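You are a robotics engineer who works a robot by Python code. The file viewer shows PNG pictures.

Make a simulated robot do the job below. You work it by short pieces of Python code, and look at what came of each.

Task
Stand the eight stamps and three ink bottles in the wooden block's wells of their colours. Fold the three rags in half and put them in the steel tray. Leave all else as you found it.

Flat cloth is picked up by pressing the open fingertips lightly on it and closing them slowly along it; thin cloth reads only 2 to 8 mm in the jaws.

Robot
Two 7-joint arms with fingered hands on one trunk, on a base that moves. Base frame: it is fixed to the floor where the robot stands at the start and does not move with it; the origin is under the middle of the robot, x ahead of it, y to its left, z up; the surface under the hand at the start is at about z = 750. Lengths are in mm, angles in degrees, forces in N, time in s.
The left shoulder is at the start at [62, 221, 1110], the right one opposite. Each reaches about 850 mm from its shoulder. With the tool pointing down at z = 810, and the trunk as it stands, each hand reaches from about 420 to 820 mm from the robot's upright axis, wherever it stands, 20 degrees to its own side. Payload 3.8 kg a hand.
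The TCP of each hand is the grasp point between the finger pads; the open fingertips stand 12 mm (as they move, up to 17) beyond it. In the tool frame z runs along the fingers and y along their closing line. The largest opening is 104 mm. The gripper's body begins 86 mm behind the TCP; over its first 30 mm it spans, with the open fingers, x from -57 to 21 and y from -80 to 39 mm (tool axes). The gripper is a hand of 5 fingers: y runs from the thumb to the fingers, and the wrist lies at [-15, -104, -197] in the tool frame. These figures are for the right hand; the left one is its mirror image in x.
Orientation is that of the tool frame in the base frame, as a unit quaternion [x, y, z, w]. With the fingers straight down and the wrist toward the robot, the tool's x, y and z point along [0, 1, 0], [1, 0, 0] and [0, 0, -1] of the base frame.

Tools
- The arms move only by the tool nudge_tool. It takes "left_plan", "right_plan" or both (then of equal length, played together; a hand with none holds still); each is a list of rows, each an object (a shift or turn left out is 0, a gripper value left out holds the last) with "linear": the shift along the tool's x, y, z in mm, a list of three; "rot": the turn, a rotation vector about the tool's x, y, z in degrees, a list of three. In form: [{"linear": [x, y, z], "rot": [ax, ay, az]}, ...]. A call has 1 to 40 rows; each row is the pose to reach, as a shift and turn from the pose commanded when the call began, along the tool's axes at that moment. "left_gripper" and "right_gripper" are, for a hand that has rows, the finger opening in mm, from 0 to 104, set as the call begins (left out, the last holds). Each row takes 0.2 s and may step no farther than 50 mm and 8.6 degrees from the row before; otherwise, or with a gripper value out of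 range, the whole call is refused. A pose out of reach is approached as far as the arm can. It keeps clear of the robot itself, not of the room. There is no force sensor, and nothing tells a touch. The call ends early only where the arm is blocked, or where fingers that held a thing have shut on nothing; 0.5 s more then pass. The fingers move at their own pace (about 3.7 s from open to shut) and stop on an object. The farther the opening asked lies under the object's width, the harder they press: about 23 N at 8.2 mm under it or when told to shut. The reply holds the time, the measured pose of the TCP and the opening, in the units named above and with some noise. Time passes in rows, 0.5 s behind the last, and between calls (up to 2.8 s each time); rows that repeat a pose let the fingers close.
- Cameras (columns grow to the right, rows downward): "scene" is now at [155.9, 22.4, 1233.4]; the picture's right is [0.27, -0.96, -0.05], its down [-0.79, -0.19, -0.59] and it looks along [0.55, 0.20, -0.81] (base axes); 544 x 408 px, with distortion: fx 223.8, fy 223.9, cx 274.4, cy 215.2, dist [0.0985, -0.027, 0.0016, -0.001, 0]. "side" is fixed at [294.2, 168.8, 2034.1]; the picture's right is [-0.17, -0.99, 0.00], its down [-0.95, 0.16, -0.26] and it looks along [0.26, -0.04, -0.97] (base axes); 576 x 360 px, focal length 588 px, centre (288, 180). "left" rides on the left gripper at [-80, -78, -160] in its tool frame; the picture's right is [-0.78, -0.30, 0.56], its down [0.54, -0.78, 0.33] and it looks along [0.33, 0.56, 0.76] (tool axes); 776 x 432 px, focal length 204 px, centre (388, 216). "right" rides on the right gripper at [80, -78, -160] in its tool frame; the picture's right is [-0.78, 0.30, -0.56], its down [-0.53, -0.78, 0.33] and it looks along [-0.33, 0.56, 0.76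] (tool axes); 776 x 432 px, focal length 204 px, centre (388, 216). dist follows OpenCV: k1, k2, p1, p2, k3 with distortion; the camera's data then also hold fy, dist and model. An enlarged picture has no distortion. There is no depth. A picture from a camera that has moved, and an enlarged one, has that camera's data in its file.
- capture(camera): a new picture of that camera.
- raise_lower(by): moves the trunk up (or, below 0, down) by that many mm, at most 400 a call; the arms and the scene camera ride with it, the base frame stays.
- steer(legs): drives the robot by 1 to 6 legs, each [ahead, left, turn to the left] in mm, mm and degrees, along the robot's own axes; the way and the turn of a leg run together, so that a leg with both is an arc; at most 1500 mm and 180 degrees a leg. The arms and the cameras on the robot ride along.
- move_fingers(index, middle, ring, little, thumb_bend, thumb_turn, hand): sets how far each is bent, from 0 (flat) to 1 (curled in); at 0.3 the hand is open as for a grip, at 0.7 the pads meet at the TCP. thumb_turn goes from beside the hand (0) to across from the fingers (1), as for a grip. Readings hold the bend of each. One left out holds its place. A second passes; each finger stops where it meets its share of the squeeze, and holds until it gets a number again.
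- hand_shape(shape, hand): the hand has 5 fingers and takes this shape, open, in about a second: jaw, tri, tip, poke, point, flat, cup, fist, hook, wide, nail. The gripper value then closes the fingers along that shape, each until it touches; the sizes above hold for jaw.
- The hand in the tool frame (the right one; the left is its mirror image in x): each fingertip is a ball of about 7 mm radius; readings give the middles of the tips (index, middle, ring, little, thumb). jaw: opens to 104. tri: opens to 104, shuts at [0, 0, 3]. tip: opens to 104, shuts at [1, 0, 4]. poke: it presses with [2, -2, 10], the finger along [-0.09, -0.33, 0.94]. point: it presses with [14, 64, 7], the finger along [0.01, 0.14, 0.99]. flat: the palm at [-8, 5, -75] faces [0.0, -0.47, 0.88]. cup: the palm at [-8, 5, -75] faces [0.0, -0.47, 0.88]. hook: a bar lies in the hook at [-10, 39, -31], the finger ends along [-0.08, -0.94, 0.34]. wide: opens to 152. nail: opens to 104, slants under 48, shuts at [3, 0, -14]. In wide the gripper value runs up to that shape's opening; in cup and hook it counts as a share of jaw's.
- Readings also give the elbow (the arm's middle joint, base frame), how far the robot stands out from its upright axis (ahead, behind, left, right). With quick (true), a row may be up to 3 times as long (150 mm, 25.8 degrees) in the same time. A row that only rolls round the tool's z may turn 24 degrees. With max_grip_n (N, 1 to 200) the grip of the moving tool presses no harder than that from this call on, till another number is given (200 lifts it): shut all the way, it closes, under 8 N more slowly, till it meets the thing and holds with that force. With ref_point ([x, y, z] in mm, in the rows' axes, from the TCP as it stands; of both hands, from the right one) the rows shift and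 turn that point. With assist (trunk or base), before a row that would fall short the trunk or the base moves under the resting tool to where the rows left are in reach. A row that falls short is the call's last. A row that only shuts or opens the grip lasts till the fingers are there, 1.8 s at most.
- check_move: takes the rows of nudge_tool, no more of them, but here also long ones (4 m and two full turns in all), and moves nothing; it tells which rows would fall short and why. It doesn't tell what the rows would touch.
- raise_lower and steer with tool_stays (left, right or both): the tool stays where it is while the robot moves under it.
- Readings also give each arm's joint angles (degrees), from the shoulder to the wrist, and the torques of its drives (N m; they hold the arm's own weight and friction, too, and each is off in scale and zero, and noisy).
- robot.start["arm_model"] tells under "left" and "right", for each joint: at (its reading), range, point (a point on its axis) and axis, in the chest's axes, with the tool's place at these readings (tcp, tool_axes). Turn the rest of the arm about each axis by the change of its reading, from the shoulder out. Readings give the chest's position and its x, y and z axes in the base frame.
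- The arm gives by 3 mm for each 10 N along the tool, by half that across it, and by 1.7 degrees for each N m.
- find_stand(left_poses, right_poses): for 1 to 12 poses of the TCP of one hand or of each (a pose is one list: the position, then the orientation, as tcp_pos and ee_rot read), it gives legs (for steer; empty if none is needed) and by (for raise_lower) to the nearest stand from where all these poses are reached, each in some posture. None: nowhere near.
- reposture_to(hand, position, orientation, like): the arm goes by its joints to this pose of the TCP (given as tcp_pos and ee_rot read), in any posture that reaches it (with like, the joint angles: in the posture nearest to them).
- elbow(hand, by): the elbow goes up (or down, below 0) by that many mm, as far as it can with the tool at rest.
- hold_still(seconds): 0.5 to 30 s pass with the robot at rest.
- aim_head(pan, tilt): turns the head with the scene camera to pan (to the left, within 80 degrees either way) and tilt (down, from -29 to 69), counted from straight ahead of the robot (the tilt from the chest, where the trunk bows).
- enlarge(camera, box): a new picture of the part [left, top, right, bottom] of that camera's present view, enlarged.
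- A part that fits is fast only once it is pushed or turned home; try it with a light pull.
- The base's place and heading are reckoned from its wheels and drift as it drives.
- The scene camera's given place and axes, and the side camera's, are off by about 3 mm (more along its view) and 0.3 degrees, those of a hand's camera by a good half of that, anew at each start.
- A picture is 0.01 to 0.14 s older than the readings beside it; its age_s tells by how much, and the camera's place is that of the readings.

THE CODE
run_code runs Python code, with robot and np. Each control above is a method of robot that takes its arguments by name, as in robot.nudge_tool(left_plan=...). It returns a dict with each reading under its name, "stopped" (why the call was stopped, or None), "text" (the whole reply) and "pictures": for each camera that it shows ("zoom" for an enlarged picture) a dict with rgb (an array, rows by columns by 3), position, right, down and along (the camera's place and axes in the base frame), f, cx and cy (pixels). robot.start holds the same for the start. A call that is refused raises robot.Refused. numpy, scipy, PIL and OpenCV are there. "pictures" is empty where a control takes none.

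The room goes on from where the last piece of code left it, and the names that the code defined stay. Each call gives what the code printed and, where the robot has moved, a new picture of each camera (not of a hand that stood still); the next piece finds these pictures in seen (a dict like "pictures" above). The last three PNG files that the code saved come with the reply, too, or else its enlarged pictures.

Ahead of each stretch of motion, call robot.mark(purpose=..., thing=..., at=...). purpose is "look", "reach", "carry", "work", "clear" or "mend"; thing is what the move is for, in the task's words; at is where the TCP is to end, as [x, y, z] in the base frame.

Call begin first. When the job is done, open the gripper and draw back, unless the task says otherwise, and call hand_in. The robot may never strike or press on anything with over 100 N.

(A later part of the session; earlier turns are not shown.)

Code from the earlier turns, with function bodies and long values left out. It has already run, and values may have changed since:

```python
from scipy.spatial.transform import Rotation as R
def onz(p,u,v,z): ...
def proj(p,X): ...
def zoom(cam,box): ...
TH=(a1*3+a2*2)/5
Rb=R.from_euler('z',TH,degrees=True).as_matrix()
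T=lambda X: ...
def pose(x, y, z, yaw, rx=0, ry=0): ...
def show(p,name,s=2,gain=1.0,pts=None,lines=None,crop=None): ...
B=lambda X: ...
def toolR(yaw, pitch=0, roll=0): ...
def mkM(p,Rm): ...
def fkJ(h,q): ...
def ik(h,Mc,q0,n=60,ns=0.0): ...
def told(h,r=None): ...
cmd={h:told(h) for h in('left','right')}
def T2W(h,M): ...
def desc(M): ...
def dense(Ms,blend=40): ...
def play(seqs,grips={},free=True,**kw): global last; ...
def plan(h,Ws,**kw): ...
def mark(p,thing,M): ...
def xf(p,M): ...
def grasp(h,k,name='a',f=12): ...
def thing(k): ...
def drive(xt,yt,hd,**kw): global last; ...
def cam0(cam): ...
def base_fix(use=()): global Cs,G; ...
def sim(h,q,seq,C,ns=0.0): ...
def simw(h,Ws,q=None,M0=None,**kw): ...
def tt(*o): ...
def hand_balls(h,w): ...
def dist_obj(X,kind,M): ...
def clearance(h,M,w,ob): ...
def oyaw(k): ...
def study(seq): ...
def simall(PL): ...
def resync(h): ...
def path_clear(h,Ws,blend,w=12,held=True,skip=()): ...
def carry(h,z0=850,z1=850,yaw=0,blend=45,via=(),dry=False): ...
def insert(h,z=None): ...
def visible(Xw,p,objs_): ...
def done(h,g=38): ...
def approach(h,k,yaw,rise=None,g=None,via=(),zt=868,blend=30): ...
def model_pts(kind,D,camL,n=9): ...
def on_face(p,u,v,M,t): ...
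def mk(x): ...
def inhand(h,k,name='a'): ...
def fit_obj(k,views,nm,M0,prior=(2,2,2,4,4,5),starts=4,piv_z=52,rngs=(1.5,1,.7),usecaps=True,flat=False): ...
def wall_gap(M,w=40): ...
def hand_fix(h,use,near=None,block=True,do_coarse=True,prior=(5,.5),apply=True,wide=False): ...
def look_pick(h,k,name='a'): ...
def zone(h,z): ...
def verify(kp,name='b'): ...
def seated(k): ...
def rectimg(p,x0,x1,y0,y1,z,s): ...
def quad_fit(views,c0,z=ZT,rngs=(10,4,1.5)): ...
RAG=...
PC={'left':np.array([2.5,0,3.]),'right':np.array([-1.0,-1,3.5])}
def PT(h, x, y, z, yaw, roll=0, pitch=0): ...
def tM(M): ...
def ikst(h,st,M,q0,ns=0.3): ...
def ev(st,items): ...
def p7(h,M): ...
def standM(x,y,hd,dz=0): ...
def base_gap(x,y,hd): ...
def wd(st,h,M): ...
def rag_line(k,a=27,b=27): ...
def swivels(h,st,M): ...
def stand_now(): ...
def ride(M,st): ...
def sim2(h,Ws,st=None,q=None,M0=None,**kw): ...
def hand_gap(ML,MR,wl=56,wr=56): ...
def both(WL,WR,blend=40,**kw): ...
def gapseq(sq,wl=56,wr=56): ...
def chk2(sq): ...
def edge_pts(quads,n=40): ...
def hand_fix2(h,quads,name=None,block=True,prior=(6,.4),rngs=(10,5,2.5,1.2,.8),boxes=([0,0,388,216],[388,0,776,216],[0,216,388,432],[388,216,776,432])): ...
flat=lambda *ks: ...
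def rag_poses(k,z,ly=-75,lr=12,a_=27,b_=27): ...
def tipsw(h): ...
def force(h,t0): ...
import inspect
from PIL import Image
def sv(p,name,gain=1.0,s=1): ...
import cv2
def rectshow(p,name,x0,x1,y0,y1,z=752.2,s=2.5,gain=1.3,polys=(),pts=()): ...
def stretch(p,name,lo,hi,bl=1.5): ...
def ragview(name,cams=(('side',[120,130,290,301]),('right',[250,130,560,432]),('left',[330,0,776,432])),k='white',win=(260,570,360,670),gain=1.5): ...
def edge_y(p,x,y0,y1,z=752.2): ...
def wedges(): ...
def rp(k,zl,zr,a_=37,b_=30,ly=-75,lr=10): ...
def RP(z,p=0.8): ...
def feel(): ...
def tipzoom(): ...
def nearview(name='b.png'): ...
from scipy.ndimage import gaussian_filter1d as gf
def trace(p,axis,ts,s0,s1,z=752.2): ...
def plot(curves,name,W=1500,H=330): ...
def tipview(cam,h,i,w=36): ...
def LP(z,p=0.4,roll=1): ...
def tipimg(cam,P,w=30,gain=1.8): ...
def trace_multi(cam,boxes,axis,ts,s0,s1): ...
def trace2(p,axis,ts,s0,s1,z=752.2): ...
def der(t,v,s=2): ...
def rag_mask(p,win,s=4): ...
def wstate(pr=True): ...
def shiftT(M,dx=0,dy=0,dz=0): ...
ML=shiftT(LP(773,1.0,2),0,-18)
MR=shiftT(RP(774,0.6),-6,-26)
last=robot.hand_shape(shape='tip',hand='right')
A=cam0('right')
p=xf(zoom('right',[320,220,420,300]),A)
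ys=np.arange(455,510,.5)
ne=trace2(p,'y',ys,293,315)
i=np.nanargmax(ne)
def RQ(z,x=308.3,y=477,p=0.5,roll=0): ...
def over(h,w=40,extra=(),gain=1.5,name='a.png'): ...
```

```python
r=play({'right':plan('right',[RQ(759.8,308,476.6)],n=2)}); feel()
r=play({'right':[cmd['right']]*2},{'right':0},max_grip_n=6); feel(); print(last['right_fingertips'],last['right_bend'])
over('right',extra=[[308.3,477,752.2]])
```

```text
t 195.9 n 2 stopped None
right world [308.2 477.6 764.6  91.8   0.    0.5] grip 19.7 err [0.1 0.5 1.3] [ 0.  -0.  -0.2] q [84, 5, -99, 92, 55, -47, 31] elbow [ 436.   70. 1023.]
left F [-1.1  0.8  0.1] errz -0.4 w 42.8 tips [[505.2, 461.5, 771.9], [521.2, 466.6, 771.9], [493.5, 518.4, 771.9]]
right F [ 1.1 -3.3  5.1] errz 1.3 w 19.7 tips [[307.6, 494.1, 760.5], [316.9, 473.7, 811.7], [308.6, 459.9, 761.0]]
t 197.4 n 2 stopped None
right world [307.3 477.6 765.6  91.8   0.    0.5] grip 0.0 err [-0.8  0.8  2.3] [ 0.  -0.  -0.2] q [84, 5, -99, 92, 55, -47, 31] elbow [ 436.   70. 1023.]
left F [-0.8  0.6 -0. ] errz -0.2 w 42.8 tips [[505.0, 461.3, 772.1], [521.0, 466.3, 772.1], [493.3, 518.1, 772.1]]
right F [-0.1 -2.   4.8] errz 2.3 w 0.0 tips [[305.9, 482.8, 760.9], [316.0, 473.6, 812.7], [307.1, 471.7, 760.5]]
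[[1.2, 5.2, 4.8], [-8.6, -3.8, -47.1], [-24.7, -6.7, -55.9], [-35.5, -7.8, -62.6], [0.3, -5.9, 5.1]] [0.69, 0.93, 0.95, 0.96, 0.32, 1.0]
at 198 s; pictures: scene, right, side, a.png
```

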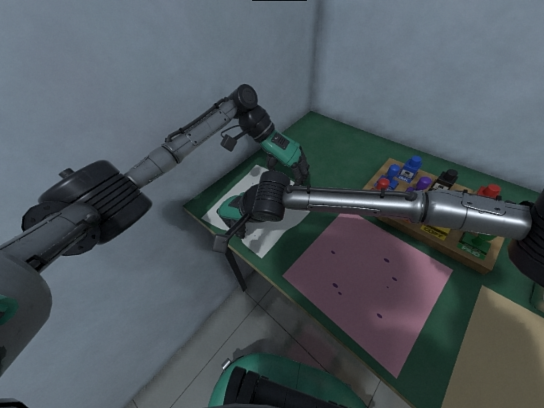

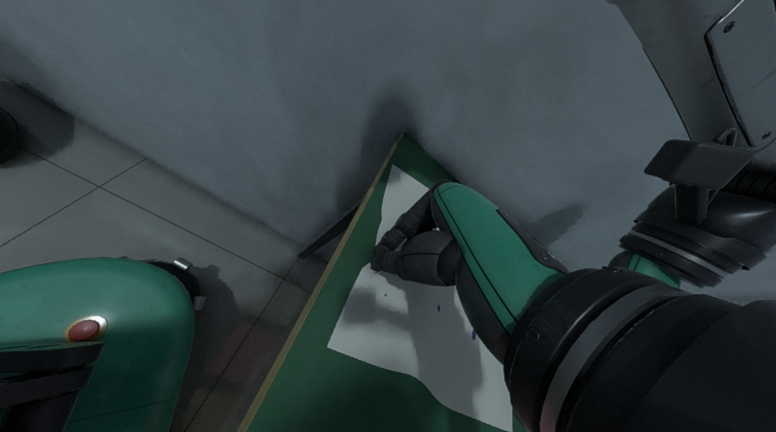

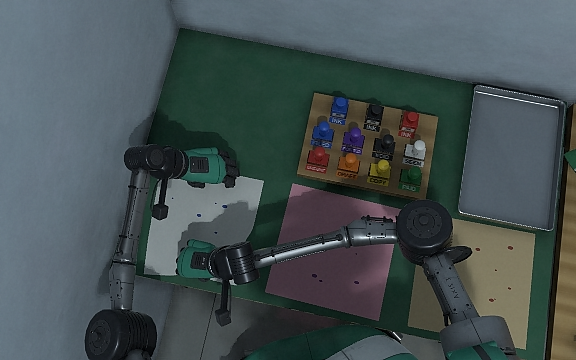

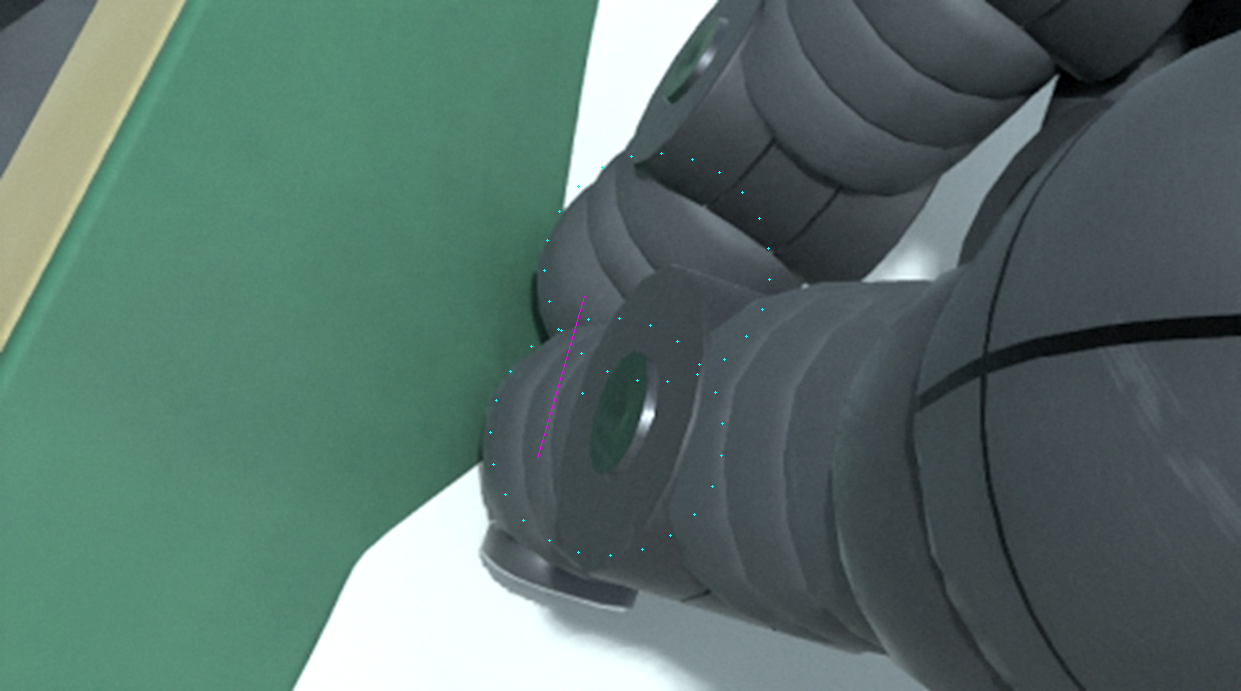

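```python
sq=[cmd['right']]*2+plan('right',[RQ(776,308,476.6)],n=5)
r=play({'right':sq},{'right':0},max_grip_n=25); feel(); print(last['right_fingertips'])
over('right',w=60,extra=[[308.3,477,752.2]]); nearview('b.png')
```

```text
t 201.7 n 7 stopped None
right world [308.2 477.6 779.7  91.8   0.    0.4] grip 0.0 err [0.1 0.5 0.2] [-0.1 -0.  -0.2] q [86, 6, -99, 93, 57, -48, 32] elbow [ 439.   70. 1033.]
left F [-1.2  0.9  0.2] errz -0.4 w 42.8 tips [[505.4, 462.5, 771.9], [521.4, 467.5, 771.9], [493.7, 519.4, 771.9]]
right F [ 0.2  2.  -0.8] errz 0.2 w 0.0 tips [[306.4, 481.6, 776.0], [317.9, 474.6, 835.3], [310.0, 471.1, 775.5]]
[[1.7, 4.0, 3.8], [-9.6, -2.9, -55.6], [-25.0, -5.8, -61.3], [-37.6, -6.0, -67.6], [-1.6, -6.6, 4.2]]
at 202 s; pictures: scene, right, side, a.png, b.png
```

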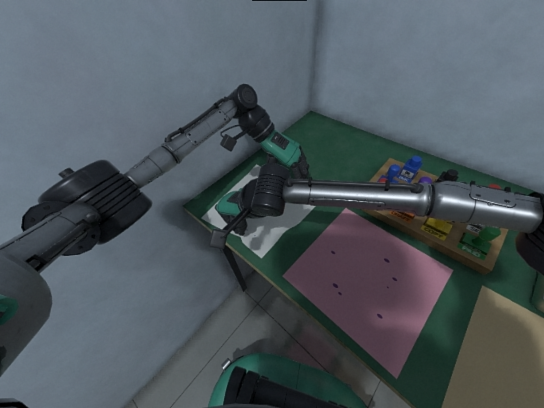

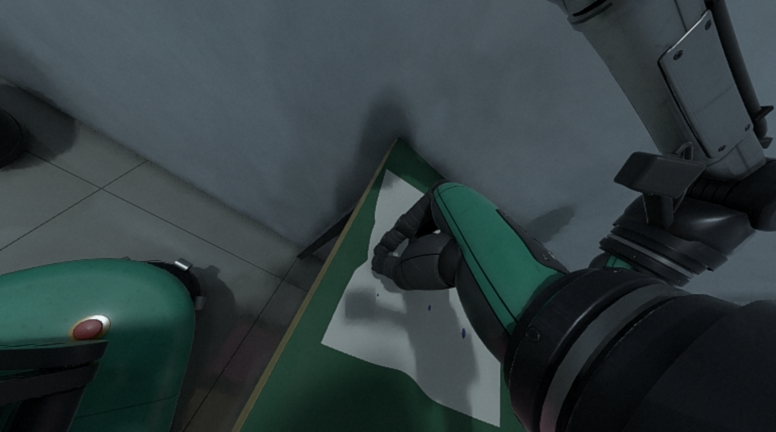

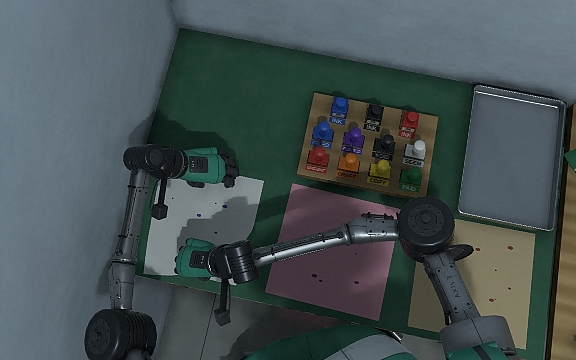

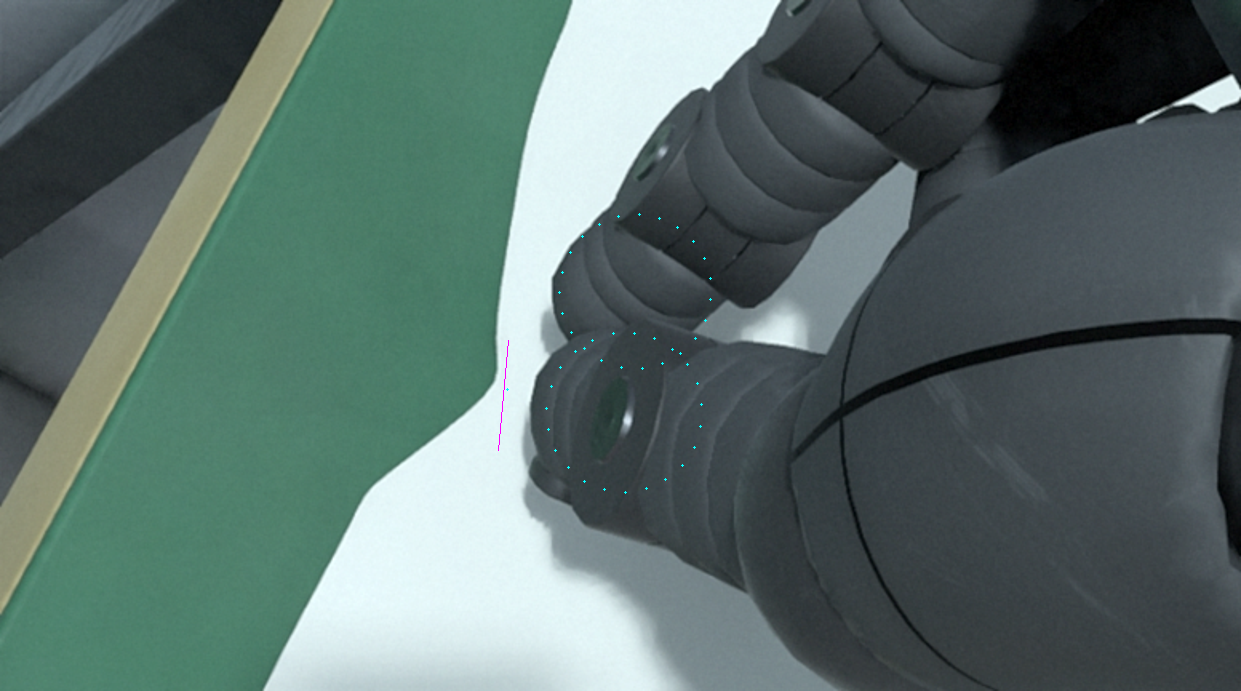

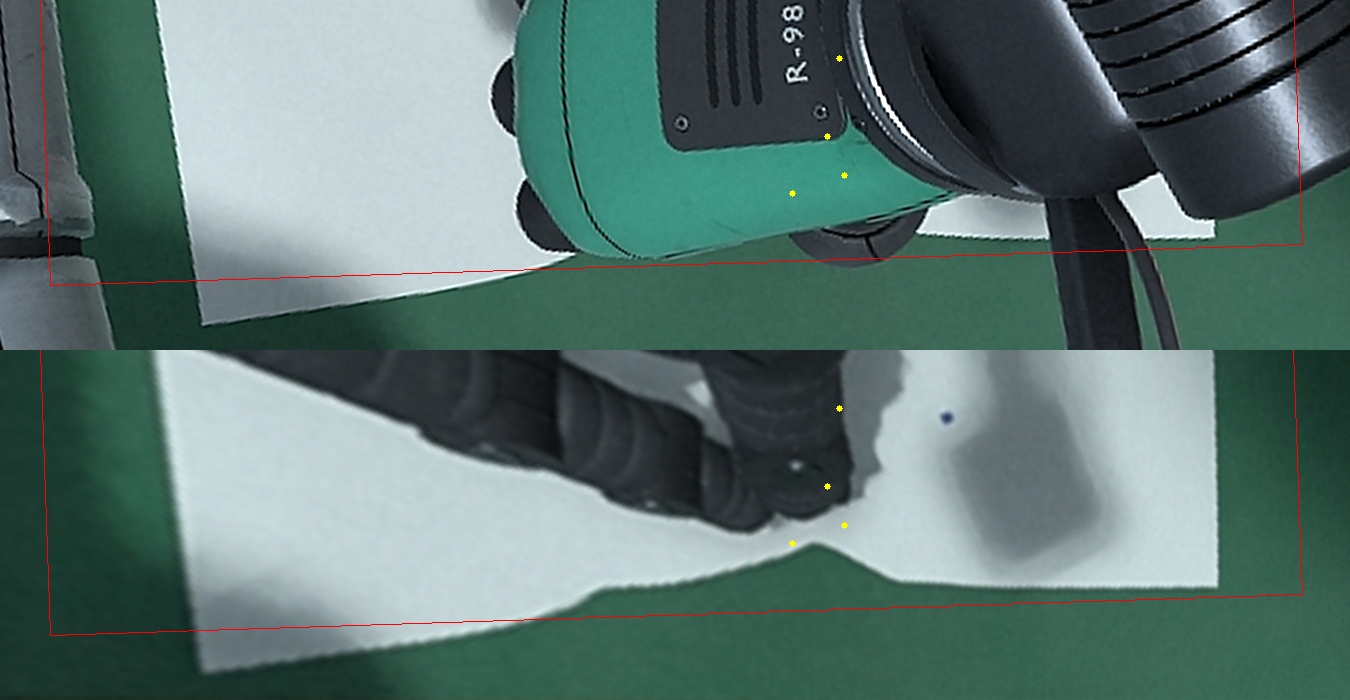

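```python
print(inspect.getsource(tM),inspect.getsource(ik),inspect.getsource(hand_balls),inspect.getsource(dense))
def TPy(x,y,z,yaw,pitch,lean):   # lean: turn about the closing line; >0 swings the wrist to the right (-y at yaw 0)
    return mkM(B([x,y,z]),toolR(yaw+TH,pitch,0)@R.from_euler('y',-lean,degrees=True).as_matrix())
def KP(x,y,z,yaw=0,pitch=45,lean=0,pt=(0,0,4)):
    M=TPy(x,y,z,yaw,pitch,lean); M[:3,3]-=M[:3,:3]@np.array(pt,float); return M
def IP(x,y,o,z=759.2,yaw=0,pitch=45,lean=0): return KP(x,y,z,yaw,pitch,lean,(0,o/2+7,4))   # index ball at x,y,z
M=KP(280,400,752,0,45,20); print(T(M[:3,:3]@[-15,-104,-197]+M[:3,3]))
def run(steps,q0=None,M0=None,n=8,quiet=False):
    q={h:np.array(last[h+'_joint angles']) for h in cmd} if q0 is None else dict(q0)
    from scipy.spatial.transform import Slerp
    prev=M0
    for lab,st,ML,MR in steps:
        C=standM(*st); Ci=np.linalg.inv(C); tg={'left':Ci@tM(ML),'right':Ci@tM(MR)}; out=[]; gap=999
        pv={h:fkJ(h,q[h])[0] for h in q}; res={h:[] for h in q}
        for t in np.linspace(0,1,n+1)[1:]:
            Ms={}
            for h in q:
                Ms[h]=mkM(pv[h][:3,3]*(1-t)+tg[h][:3,3]*t,Slerp([0,1],R.from_matrix([pv[h][:3,:3],tg[h][:3,:3]]))(t).as_matrix())
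                q[h],e,mg,P=ik(h,Ms[h],q[h],25); res[h].append((e,mg,P@C[:3,:3].T+C[:3,3]))
            gap=min(gap,hand_gap(Ms['left'],Ms['right'],20,20))
        S=np.linalg.inv(pose(st[0],st[1],0,st[2]))
        if not quiet:
            print(lab,st,'gap',gap)
            for h in q:
                P=res[h][-1][2]; print('   ',h[0],'q',q[h].round().astype(int).tolist(),'err',round(max(a[0] for a in res[h])),'mg',round(min(a[1] for a in res[h])),'elb',P[3].round().astype(int).tolist(),'wr',P[5].round().astype(int).tolist(),'| body elb',(S@np.r_[P[3],1])[:2].round().astype(int).tolist(),'wr',(S@np.r_[P[5],1])[:2].round().astype(int).tolist())
    return q
S1=(-190,130,12,0); P2=(30,20,-25,0)
q=run([('pinch',S1,IP(289,600,30,yaw=10,lean=15),IP(305,397,40,yaw=0,lean=25)),
 ('lift',S1,KP(400,590,1030,10,45,15),KP(400,350,1030,10,45,25)),
 ('pre',P2,KP(800,-90,1050,-40,45,0),KP(560,-90,1050,0,45,0)),
 ('down',P2,KP(826,-85,1005,-40,40,0),KP(581,-85,1005,0,40,0)),
 ('mid',P2,KP(826,-210,880,-40,30,0),KP(581,-210,880,0,30,0)),
 ('end',P2,KP(826,-85,770,-40,20,0),KP(581,-85,770,0,20,0))])
```

```text
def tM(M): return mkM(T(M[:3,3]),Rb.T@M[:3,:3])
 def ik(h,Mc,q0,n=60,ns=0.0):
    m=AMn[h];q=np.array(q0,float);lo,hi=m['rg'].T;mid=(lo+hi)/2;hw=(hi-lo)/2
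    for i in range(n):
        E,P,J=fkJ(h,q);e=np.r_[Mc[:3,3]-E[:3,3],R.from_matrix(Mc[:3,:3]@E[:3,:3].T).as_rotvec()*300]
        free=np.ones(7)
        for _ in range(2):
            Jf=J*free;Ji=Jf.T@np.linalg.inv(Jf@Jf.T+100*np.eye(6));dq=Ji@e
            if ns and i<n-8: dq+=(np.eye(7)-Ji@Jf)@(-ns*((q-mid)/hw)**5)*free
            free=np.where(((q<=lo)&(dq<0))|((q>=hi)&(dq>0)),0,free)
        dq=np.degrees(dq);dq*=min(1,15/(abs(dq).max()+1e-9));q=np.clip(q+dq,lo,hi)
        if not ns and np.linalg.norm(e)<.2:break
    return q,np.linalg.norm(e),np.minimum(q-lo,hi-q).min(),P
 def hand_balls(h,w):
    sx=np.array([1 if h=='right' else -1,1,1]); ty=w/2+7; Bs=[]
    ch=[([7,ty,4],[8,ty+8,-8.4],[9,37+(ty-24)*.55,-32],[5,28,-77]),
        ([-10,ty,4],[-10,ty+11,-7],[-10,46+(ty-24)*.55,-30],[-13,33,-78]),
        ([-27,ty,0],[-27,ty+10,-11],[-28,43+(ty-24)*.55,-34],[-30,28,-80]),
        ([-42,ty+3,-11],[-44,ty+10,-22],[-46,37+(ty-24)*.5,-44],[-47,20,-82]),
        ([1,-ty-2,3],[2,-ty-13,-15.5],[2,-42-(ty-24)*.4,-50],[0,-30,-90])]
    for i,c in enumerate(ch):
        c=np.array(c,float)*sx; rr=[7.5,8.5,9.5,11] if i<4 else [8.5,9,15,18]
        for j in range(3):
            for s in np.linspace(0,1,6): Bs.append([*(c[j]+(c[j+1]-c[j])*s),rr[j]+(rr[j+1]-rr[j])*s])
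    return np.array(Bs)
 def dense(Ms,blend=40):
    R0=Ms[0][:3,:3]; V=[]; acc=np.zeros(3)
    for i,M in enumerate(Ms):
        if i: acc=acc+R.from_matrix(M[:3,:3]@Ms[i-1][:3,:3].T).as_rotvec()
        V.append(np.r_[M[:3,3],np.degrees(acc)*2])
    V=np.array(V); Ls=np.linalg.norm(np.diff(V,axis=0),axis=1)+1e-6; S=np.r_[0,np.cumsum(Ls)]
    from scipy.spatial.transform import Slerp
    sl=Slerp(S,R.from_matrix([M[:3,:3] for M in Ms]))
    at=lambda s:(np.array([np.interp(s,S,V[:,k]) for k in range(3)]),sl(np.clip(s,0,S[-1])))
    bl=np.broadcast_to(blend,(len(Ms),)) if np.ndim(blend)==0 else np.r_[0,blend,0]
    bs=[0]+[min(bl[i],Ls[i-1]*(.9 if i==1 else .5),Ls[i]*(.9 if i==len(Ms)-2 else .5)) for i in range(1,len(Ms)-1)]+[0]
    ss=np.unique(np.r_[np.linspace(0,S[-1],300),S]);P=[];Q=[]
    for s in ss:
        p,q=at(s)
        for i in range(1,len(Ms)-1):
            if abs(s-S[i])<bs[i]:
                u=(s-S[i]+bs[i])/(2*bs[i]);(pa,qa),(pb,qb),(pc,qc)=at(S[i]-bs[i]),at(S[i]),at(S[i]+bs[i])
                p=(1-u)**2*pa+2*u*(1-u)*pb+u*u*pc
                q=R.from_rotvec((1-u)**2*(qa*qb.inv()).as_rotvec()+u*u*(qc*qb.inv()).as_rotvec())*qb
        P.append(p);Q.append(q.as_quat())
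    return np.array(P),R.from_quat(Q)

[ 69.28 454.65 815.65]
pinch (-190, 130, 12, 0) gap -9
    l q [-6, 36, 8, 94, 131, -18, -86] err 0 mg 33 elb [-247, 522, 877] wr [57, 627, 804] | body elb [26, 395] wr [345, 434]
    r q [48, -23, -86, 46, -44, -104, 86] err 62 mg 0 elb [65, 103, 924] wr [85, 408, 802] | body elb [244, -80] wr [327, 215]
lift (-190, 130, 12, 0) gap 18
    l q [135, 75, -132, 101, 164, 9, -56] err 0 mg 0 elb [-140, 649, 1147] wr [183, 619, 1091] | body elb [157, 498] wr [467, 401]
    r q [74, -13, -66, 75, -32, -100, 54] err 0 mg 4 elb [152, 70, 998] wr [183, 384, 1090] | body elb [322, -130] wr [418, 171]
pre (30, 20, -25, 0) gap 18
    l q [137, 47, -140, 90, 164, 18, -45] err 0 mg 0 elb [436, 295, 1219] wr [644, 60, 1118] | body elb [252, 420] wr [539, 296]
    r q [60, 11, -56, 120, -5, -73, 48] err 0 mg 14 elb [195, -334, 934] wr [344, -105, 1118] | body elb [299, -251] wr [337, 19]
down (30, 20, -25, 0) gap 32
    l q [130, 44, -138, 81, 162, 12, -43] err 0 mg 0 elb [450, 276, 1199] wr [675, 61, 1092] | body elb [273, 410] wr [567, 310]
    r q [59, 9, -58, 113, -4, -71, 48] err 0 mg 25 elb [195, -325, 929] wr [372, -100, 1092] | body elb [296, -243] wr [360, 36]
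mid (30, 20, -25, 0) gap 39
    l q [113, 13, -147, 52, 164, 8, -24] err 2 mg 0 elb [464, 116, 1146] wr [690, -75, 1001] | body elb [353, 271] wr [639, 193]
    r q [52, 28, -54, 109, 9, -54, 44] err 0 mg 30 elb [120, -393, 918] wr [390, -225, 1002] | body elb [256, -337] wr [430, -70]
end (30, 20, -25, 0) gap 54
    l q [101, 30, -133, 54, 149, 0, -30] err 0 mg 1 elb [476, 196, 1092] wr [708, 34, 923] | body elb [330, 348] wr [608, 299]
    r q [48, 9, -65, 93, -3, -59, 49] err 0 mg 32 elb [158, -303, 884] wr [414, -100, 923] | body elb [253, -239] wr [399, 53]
at 202 s; pictures: none, as the robot has not moved
```

```python
def TPy(x,y,z,yaw,pitch,lean):   # lean>0 swings the wrist to the right (-y at yaw 0)
    return mkM(B([x,y,z]),toolR(yaw+TH,pitch,0)@R.from_euler('y',lean,degrees=True).as_matrix())
for S1,yl,ll,yr,lr in (((-190,130,12,0),10,15,10,20),((-190,130,25,0),15,15,20,20),((-230,180,20,0),10,10,15,15),((-160,150,30,0),20,15,25,20)):
    q=run([('pinch',S1,IP(289,600,30,yaw=yl,lean=ll),IP(305,397,40,yaw=yr,lean=lr)),
     ('lift',S1,KP(420,570,1030,yl,35,ll),KP(420,330,1030,yr,35,lr))],n=14)
```

```text
pinch (-190, 130, 12, 0) gap 33
    l q [-6, 8, 13, 107, 11, -9, -10] err 0 mg 31 elb [-233, 395, 825] wr [69, 523, 810] | body elb [13, 268] wr [336, 331]
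    r q [47, 7, -88, 84, -50, -66, 112] err 0 mg 30 elb [95, -43, 876] wr [100, 277, 796] | body elb [243, -228] wr [314, 83]
lift (-190, 130, 12, 0) gap 35
    l q [47, 5, 5, 105, -3, -68, -9] err 0 mg 28 elb [14, 430, 894] wr [230, 498, 1132] | body elb [262, 251] wr [488, 273]
    r q [75, 19, -61, 103, 8, -69, 74] err 0 mg 32 elb [192, -86, 1000] wr [246, 215, 1121] | body elb [329, -291] wr [444, -7]
pinch (-190, 130, 25, 0) gap 47
    l q [6, -1, 1, 99, -3, -11, -8] err 0 mg 22 elb [-218, 358, 816] wr [77, 504, 810] | body elb [71, 218] wr [400, 226]
    r q [44, 27, -82, 98, -52, -61, 114] err 0 mg 32 elb [148, -74, 884] wr [124, 243, 796] | body elb [221, -328] wr [332, -30]
lift (-190, 130, 25, 0) gap 58
    l q [54, -13, -2, 91, -17, -61, -9] err 0 mg 10 elb [1, 388, 923] wr [237, 482, 1132] | body elb [282, 153] wr [536, 139]
    r q [76, 46, -61, 116, 18, -61, 77] err 0 mg 25 elb [233, -128, 1031] wr [269, 187, 1121] | body elb [274, -413] wr [440, -143]
pinch (-230, 180, 20, 0) gap 37
    l q [6, 4, -1, 99, 8, -12, -10] err 0 mg 27 elb [-246, 432, 817] wr [65, 540, 812] | body elb [71, 243] wr [400, 237]
    r q [49, 26, -85, 96, -47, -66, 111] err 0 mg 32 elb [104, -42, 894] wr [102, 274, 801] | body elb [237, -323] wr [344, -26]
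lift (-230, 180, 20, 0) gap 40
    l q [55, -9, -2, 90, -8, -62, -8] err 0 mg 14 elb [-18, 442, 925] wr [226, 515, 1135] | body elb [289, 174] wr [543, 159]
    r q [80, 42, -63, 110, 18, -63, 74] err 0 mg 30 elb [178, -94, 1039] wr [249, 215, 1126] | body elb [290, -398] wr [462, -131]
pinch (-160, 150, 30, 0) gap 47
    l q [2, -10, -2, 102, -19, -10, -2] err 0 mg 13 elb [-200, 324, 821] wr [86, 486, 810] | body elb [52, 171] wr [381, 168]
    r q [41, 38, -84, 108, -55, -63, 117] err 0 mg 29 elb [198, -80, 898] wr [138, 228, 796] | body elb [195, -378] wr [297, -82]
lift (-160, 150, 30, 0) gap 69
    l q [50, -23, -6, 93, -28, -62, -7] err 0 mg 0 elb [12, 370, 922] wr [246, 467, 1132] | body elb [259, 104] wr [510, 71]
    r q [76, 63, -62, 127, 23, -56, 81] err 0 mg 14 elb [260, -148, 1057] wr [282, 174, 1121] | body elb [215, -469] wr [395, -200]
at 202 s; pictures: none, as the robot has not moved
```

```python
A=cam0('right'); p=xf(zoom('right',[0,60,330,432]),A); show(p,'a.png',2,3.0)
pf=xf(robot.capture(camera='right')['pictures']['right'],A)
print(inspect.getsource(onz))
for uv in ((17,135),(10,160),(0,167),(8,110),(0,250),(0,285),(195,295),(160,262)): print(uv,T(onz(pf,np.array([uv],float),0)[0]).round(),T(onz(pf,np.array([uv],float),150)[0]).round())
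pl=xf(robot.capture(camera='scene')['pictures']['scene'],cam0('scene'))
```

```text
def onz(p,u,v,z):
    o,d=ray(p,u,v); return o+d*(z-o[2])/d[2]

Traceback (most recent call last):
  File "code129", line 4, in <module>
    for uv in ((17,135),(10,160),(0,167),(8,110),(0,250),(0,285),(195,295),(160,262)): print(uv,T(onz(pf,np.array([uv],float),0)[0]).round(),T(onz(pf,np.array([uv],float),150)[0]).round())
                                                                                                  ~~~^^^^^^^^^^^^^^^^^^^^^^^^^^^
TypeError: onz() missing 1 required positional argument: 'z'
at 202 s; pictures: a.png
```

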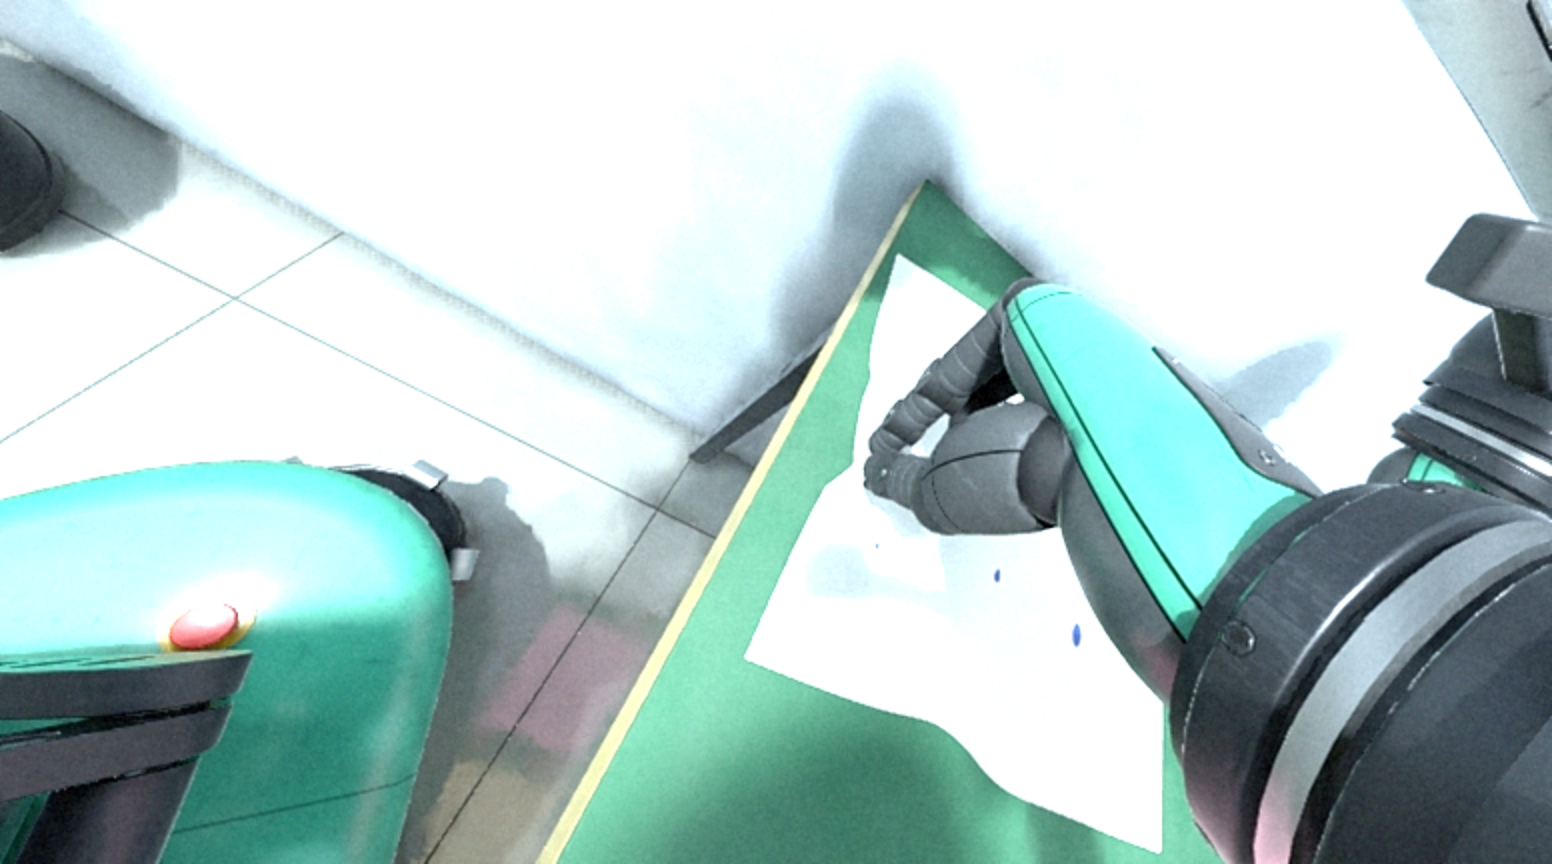

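```python
for uv in ((62,190),(50,220),(25,243),(0,251),(45,150),(0,110),(0,440)):
    q_=T(onz(p,uv[0]/2,uv[1]/2,0)); S=np.linalg.inv(pose(-190,130,0,12)); print(uv,q_.round(),'body',(S@np.r_[q_,1])[:2].round())
```

```text
(62, 190) [-484.  562.    0.] body [-198.  484.]
(50, 220) [-460.  527.    0.] body [-182.  445.]
(25, 243) [-449.  494.    0.] body [-177.  410.]
(0, 251) [-452.  477.    0.] body [-184.  393.]
(45, 150) [-531.  594.    0.] body [-238.  524.]
(0, 110) [-588.  610.    0.] body [-290.  552.]
(0, 440) [-291.  320.    0.] body [-60. 207.]
at 202 s; pictures: none, as the robot has not moved
```

```python
S1=(-190,70,20,0)
q=run([('pinch',S1,IP(289,600,30,yaw=12,lean=15),IP(305,397,40,yaw=15,lean=22)),
     ('lift',S1,KP(420,550,1030,12,35,15),KP(420,310,1030,15,35,22))],n=14)
mark('reach','white rag',IP(305,397,40,yaw=15,lean=22))
r=drive(*S1[:3]); print(desc(T2W('left',told('left'))),desc(T2W('right',told('right'))))
```

```text
pinch (-190, 70, 20, 0) gap 46
    l q [6, 13, 7, 96, 21, -9, -18] err 0 mg 36 elb [-222, 369, 825] wr [72, 515, 810] | body elb [72, 292] wr [399, 329]
    r q [47, 8, -84, 80, -51, -61, 114] err 0 mg 31 elb [119, -65, 877] wr [115, 254, 794] | body elb [244, -233] wr [349, 68]
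lift (-190, 70, 20, 0) gap 52
    l q [54, -1, 3, 93, -4, -63, -13] err 0 mg 22 elb [5, 372, 917] wr [233, 472, 1132] | body elb [287, 217] wr [535, 233]
    r q [74, 27, -59, 105, 10, -65, 75] err 0 mg 33 elb [220, -131, 1003] wr [260, 175, 1118] | body elb [317, -329] wr [459, -56]
t 204.2 None stand [-195.3    71.93] 19.68204058676855
[317.8 394.5 775.4 -78.6   2.   -0.8] [122.9 400.9 778.8  86.1   0.1   0.4]
at 204 s; pictures: scene, right, left, side
```

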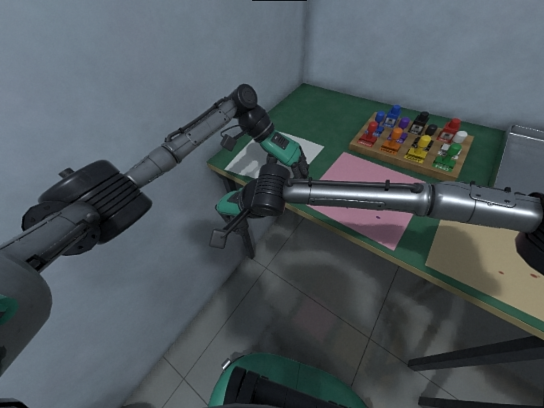

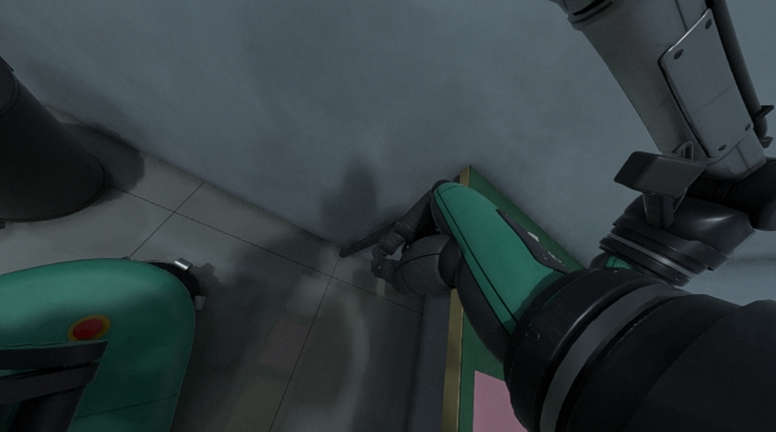

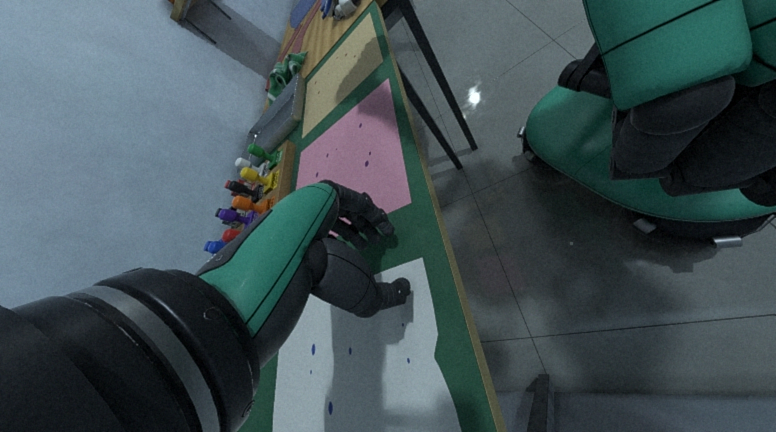

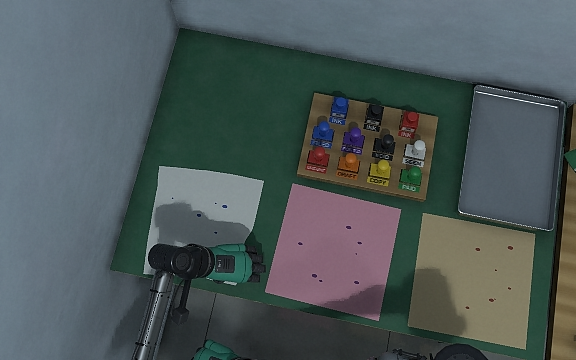

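```python
base_fix()
A=cam0('side')
def table_edge(p,ys):
    o=[]
    for y in ys:
        xs=np.arange(284,266,-.05); X=np.array([[x,y+d,752.2] for d in (-3,-1.5,0,1.5,3) for x in xs])@Rb.T; uv=(proj(p,X)-.5).astype(np.float32); H,W=p['rgb'].shape[:2]
        if uv.min()<1 or uv[:,0].max()>W-2 or uv[:,1].max()>H-2: o.append(np.nan); continue
        c=cv2.remap(p['rgb'],uv[None,:,0].copy(),uv[None,:,1].copy(),cv2.INTER_LINEAR)[0].astype(float).reshape(5,-1,3).mean(0)
        d=np.gradient(gf(np.log(c[:,0]+5)-np.log(c[:,1]+5),6)); o.append(xs[np.argmax(d[10:-10])+10])
    return np.array(o)
ys=np.array([660,640,420,380,340,300,250,200,150,100,60,20,-150,-200])
for b in ([100,240,220,315],[210,255,330,330],[310,275,430,350],[430,285,550,360]):
    print(table_edge(xf(zoom('side',b),A),ys).round(1))
ims=[]
for cam,box in (('side',[120,150,290,301]),('left',[260,230,560,432]),('scene',[210,120,330,200])):
    p=xf(zoom(cam,box),cam0(cam)); ims.append(rectshow(p,'',260,570,360,670,s=2,polys=[RAG['white']],gain=1.5))
Image.fromarray(np.concatenate(ims,1)).save('a.png')
p=xf(zoom('right',[380,150,620,432]),cam0('right'))
show(p,'b.png',1.8,3,lines=[np.array([B([274,y,z]) for y in np.linspace(200,670,6)]) for z in (752.2,732,712)])
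```

```text
base fix [-1.4 -2.5  1.3] [ 0.03 -0.27 -0.12] 0.15 [187]
[274.2 274.2   nan   nan   nan   nan   nan   nan   nan   nan   nan   nan   nan   nan]
[  nan   nan 273.8 273.8 273.6 273.6 273.6 273.5   nan   nan   nan   nan   nan   nan]
[  nan   nan   nan   nan   nan   nan   nan 273.6 273.4 273.3 273.3 273.2   nan   nan]
[  nan   nan   nan   nan   nan   nan   nan   nan   nan   nan   nan   nan 272.9   nan]
at 205 s; pictures: a.png, b.png
```

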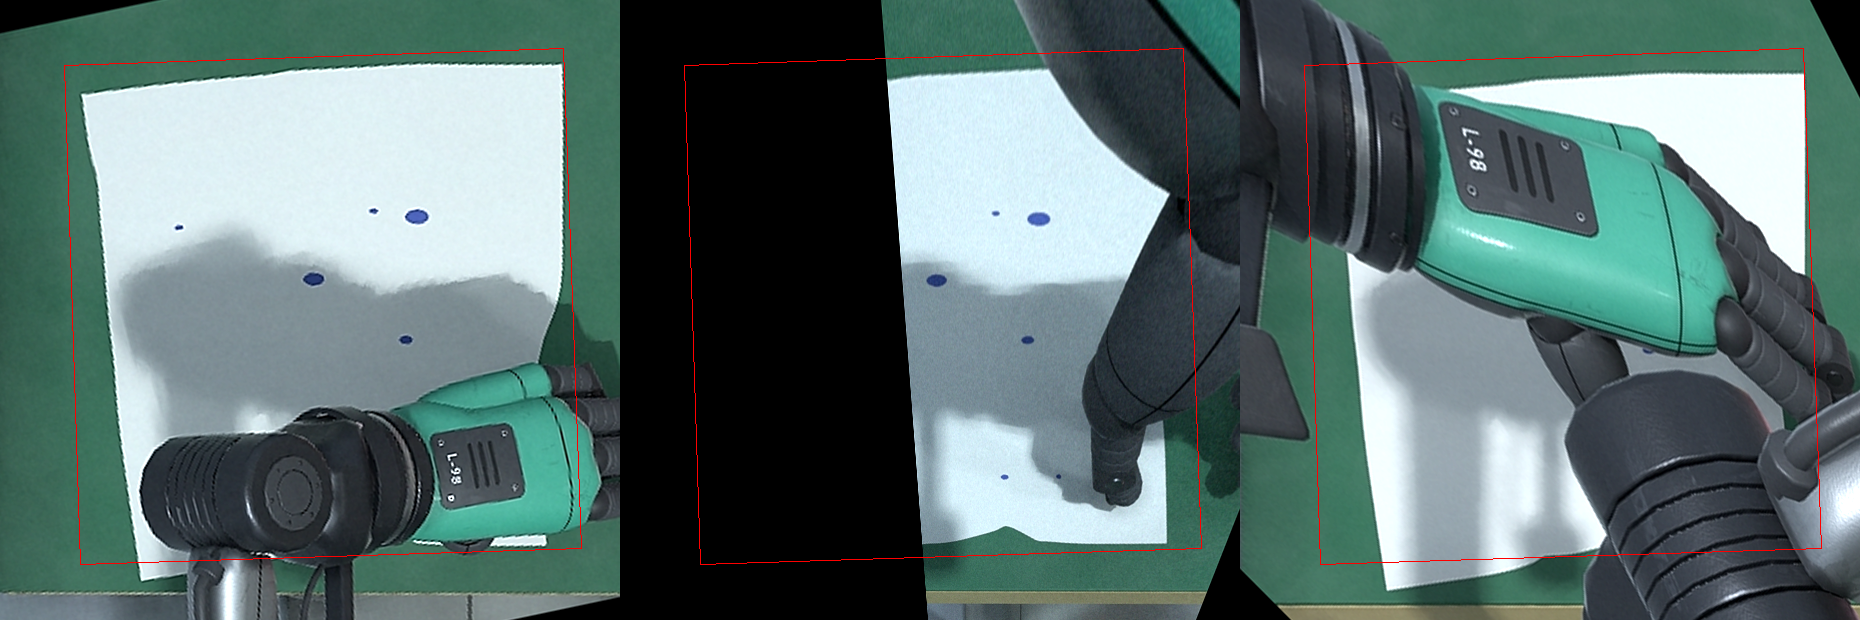

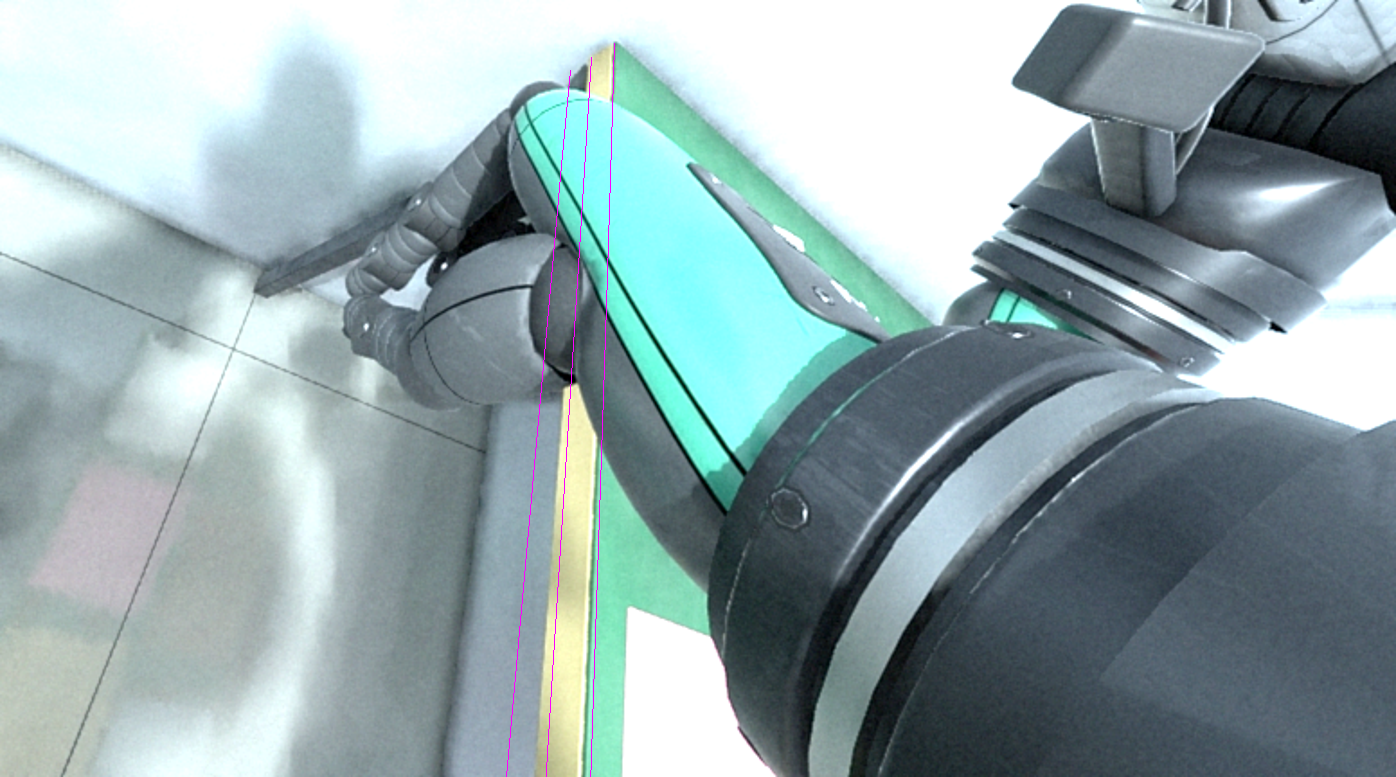

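```python
def XE(y): return 273.2+0.0016*y
S1=(-196.5,69.5,19.6,0)
for yl,ll,yr,lr in ((0,20,0,35),(0,15,0,40),(0,20,8,32)):
    q=run([('pinch',S1,IP(289,599,30,yaw=yl,lean=ll),IP(306,398,44,yaw=yr,lean=lr))],n=14)
HL=IP(291,598.5,34,z=778,lean=18); HR=IP(309,398,48,z=778,lean=36)
ML0=T2W('left',cmd['left']); MR0=T2W('right',cmd['right'])
WL=[KP(315,470,815,-45,15,10),HL]; WR=[KP(190,375,815,45,20,18),HR]
sq=both(WL,WR,blend=80); print(len(sq['left']),gapseq(sq,40,20)); chk2(sq)
sim2('left',WL,blend=80); sim2('right',WR,blend=80)
def lowest(h,seq,w=40):
    o=[]
    for M in seq:
        V=tM(T2W(h,M)); Bs=hand_balls(h,w); P=Bs[:,:3]@V[:3,:3].T+V[:3,3]
        d=np.where(P[:,2]>752.2,np.hypot(np.clip(274-P[:,0],0,None),P[:,2]-752.2),np.where(P[:,0]<274,np.hypot(274-P[:,0],np.clip(730-P[:,2],0,None)),730-P[:,2]))-Bs[:,3]; o.append(round(d.min()))
    return o
print(lowest('left',sq['left']),lowest('right',sq['right']))
```

```text
pinch (-196.5, 69.5, 19.6, 0) gap 51
    l q [6, 28, -2, 92, 54, -3, -40] err 0 mg 38 elb [-245, 434, 851] wr [62, 544, 807] | body elb [77, 360] wr [403, 360]
    r q [44, 2, -81, 72, -60, -64, 126] err 0 mg 25 elb [89, -46, 867] wr [101, 270, 775] | body elb [231, -204] wr [348, 89]
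pinch (-196.5, 69.5, 19.6, 0) gap 54
    l q [7, 34, -4, 90, 102, -4, -79] err 0 mg 38 elb [-248, 457, 865] wr [59, 561, 810] | body elb [82, 382] wr [406, 378]
    r q [39, 4, -75, 73, -68, -56, 130] err 0 mg 27 elb [76, -58, 857] wr [109, 257, 767] | body elb [214, -212] wr [351, 74]
pinch (-196.5, 69.5, 19.6, 0) gap 51
    l q [6, 28, -2, 92, 54, -3, -40] err 0 mg 38 elb [-245, 434, 851] wr [62, 544, 807] | body elb [77, 360] wr [403, 360]
    r q [42, 6, -78, 77, -61, -55, 122] err 0 mg 29 elb [91, -67, 863] wr [115, 251, 780] | body elb [225, -225] wr [354, 66]
15 53
check: every row is in reach
   left q [  7.  32.  -1.  94.  40.  -6. -22.] maxerr 0.2 minmargin 34 elbow [-244.  450.  859.] ymax 552.0 zmin 859.0 wrist [ 67. 556. 831.]
   right q [ 45.   5. -82.  77. -57. -64. 125.] maxerr 0.1 minmargin 28 elbow [100. -53. 870.] ymax -24.0 zmin 870.0 wrist [103. 266. 788.]
[13, 17, 24, 30, 33, 34, 33, 29, 22, 14, 7, 6, 9, 12, 12] [105, 99, 91, 84, 78, 71, 65, 58, 49, 40, 31, 23, 13, 3, 0]
at 205 s; pictures: scene, side
```

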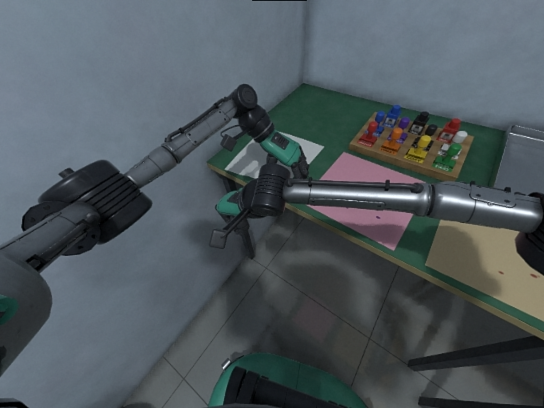

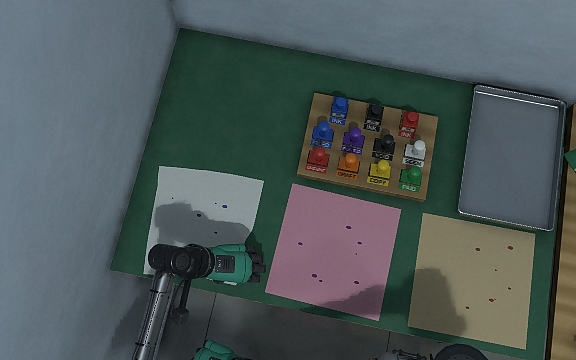

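```python
HL=IP(283,598.5,36,z=778,lean=26); HR=IP(299,398,54,z=778,lean=36)
WL=[KP(305,470,825,-45,15,12),KP(262,570,790,-10,38,23),HL]; WR=[KP(190,375,815,45,20,18),HR]
sq=both(WL,WR,blend=60); print(len(sq['left']),gapseq(sq,40,20)); sim2('left',WL,blend=60)
print(lowest('left',sq['left'],36),lowest('right',sq['right'],54))
assert min(lowest('left',sq['left'],36))>8 and min(lowest('right',sq['right'],54))>8
mark('reach','white rag',HR)
last=robot.hand_shape(shape='tip',hand='left')
r=play(sq,{'left':36,'right':54})
for h in cmd: print(tipsw(h),last[h+'_fingertips'])
```

```text
16 50
   left q [  5.  21.   4.  97.  16.  -7. -13.] maxerr 0.1 minmargin 34 elbow [-240.  403.  836.] ymax 561.0 zmin 836.0 wrist [ 64. 529. 824.]
[13, 18, 27, 36, 43, 47, 48, 46, 41, 36, 32, 29, 25, 22, 19, 16] [104, 99, 91, 84, 79, 75, 70, 65, 58, 50, 41, 33, 24, 16, 11, 9]
t 210.8 n 16 stopped None
left world [262.6 596.2 763.8  -0.2  39.5  25.8] grip 37.1 err [-0.3 -0.5  0.9] [ 0.   0.1 -0.2] q [5, 21, 4, 98, 18, -8, -16] elbow [-238.  402.  836.]
right world [272.1 395.8 757.    0.2  34.9  36.1] grip 54.4 err [-0.5  0.3  0.8] [-0.1 -0.1  0.2] q [45, 5, -83, 78, -58, -66, 125] elbow [100. -52. 869.]
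[[282.3, 597.3, 778.6], [227.2, 584.7, 793.1], [215.1, 594.5, 801.5], [206.8, 601.1, 809.3], [246.4, 597.3, 744.2]] [[-0.4, 24.4, 3.6], [9.6, -4.4, -46.2], [24.7, -7.1, -55.0], [35.6, -7.4, -62.4], [-0.1, -25.3, 2.6]]
[[297.7, 398.3, 778.5], [245.5, 360.9, 778.3], [246.4, 342.6, 773.0], [247.2, 329.1, 771.7], [249.7, 397.5, 730.7]] [[0.2, 33.3, 3.9], [-8.2, -3.8, -47.9], [-25.6, -6.9, -55.1], [-37.4, -7.3, -61.9], [-0.1, -34.5, 3.2]]
at 211 s; pictures: scene, right, left, side
```

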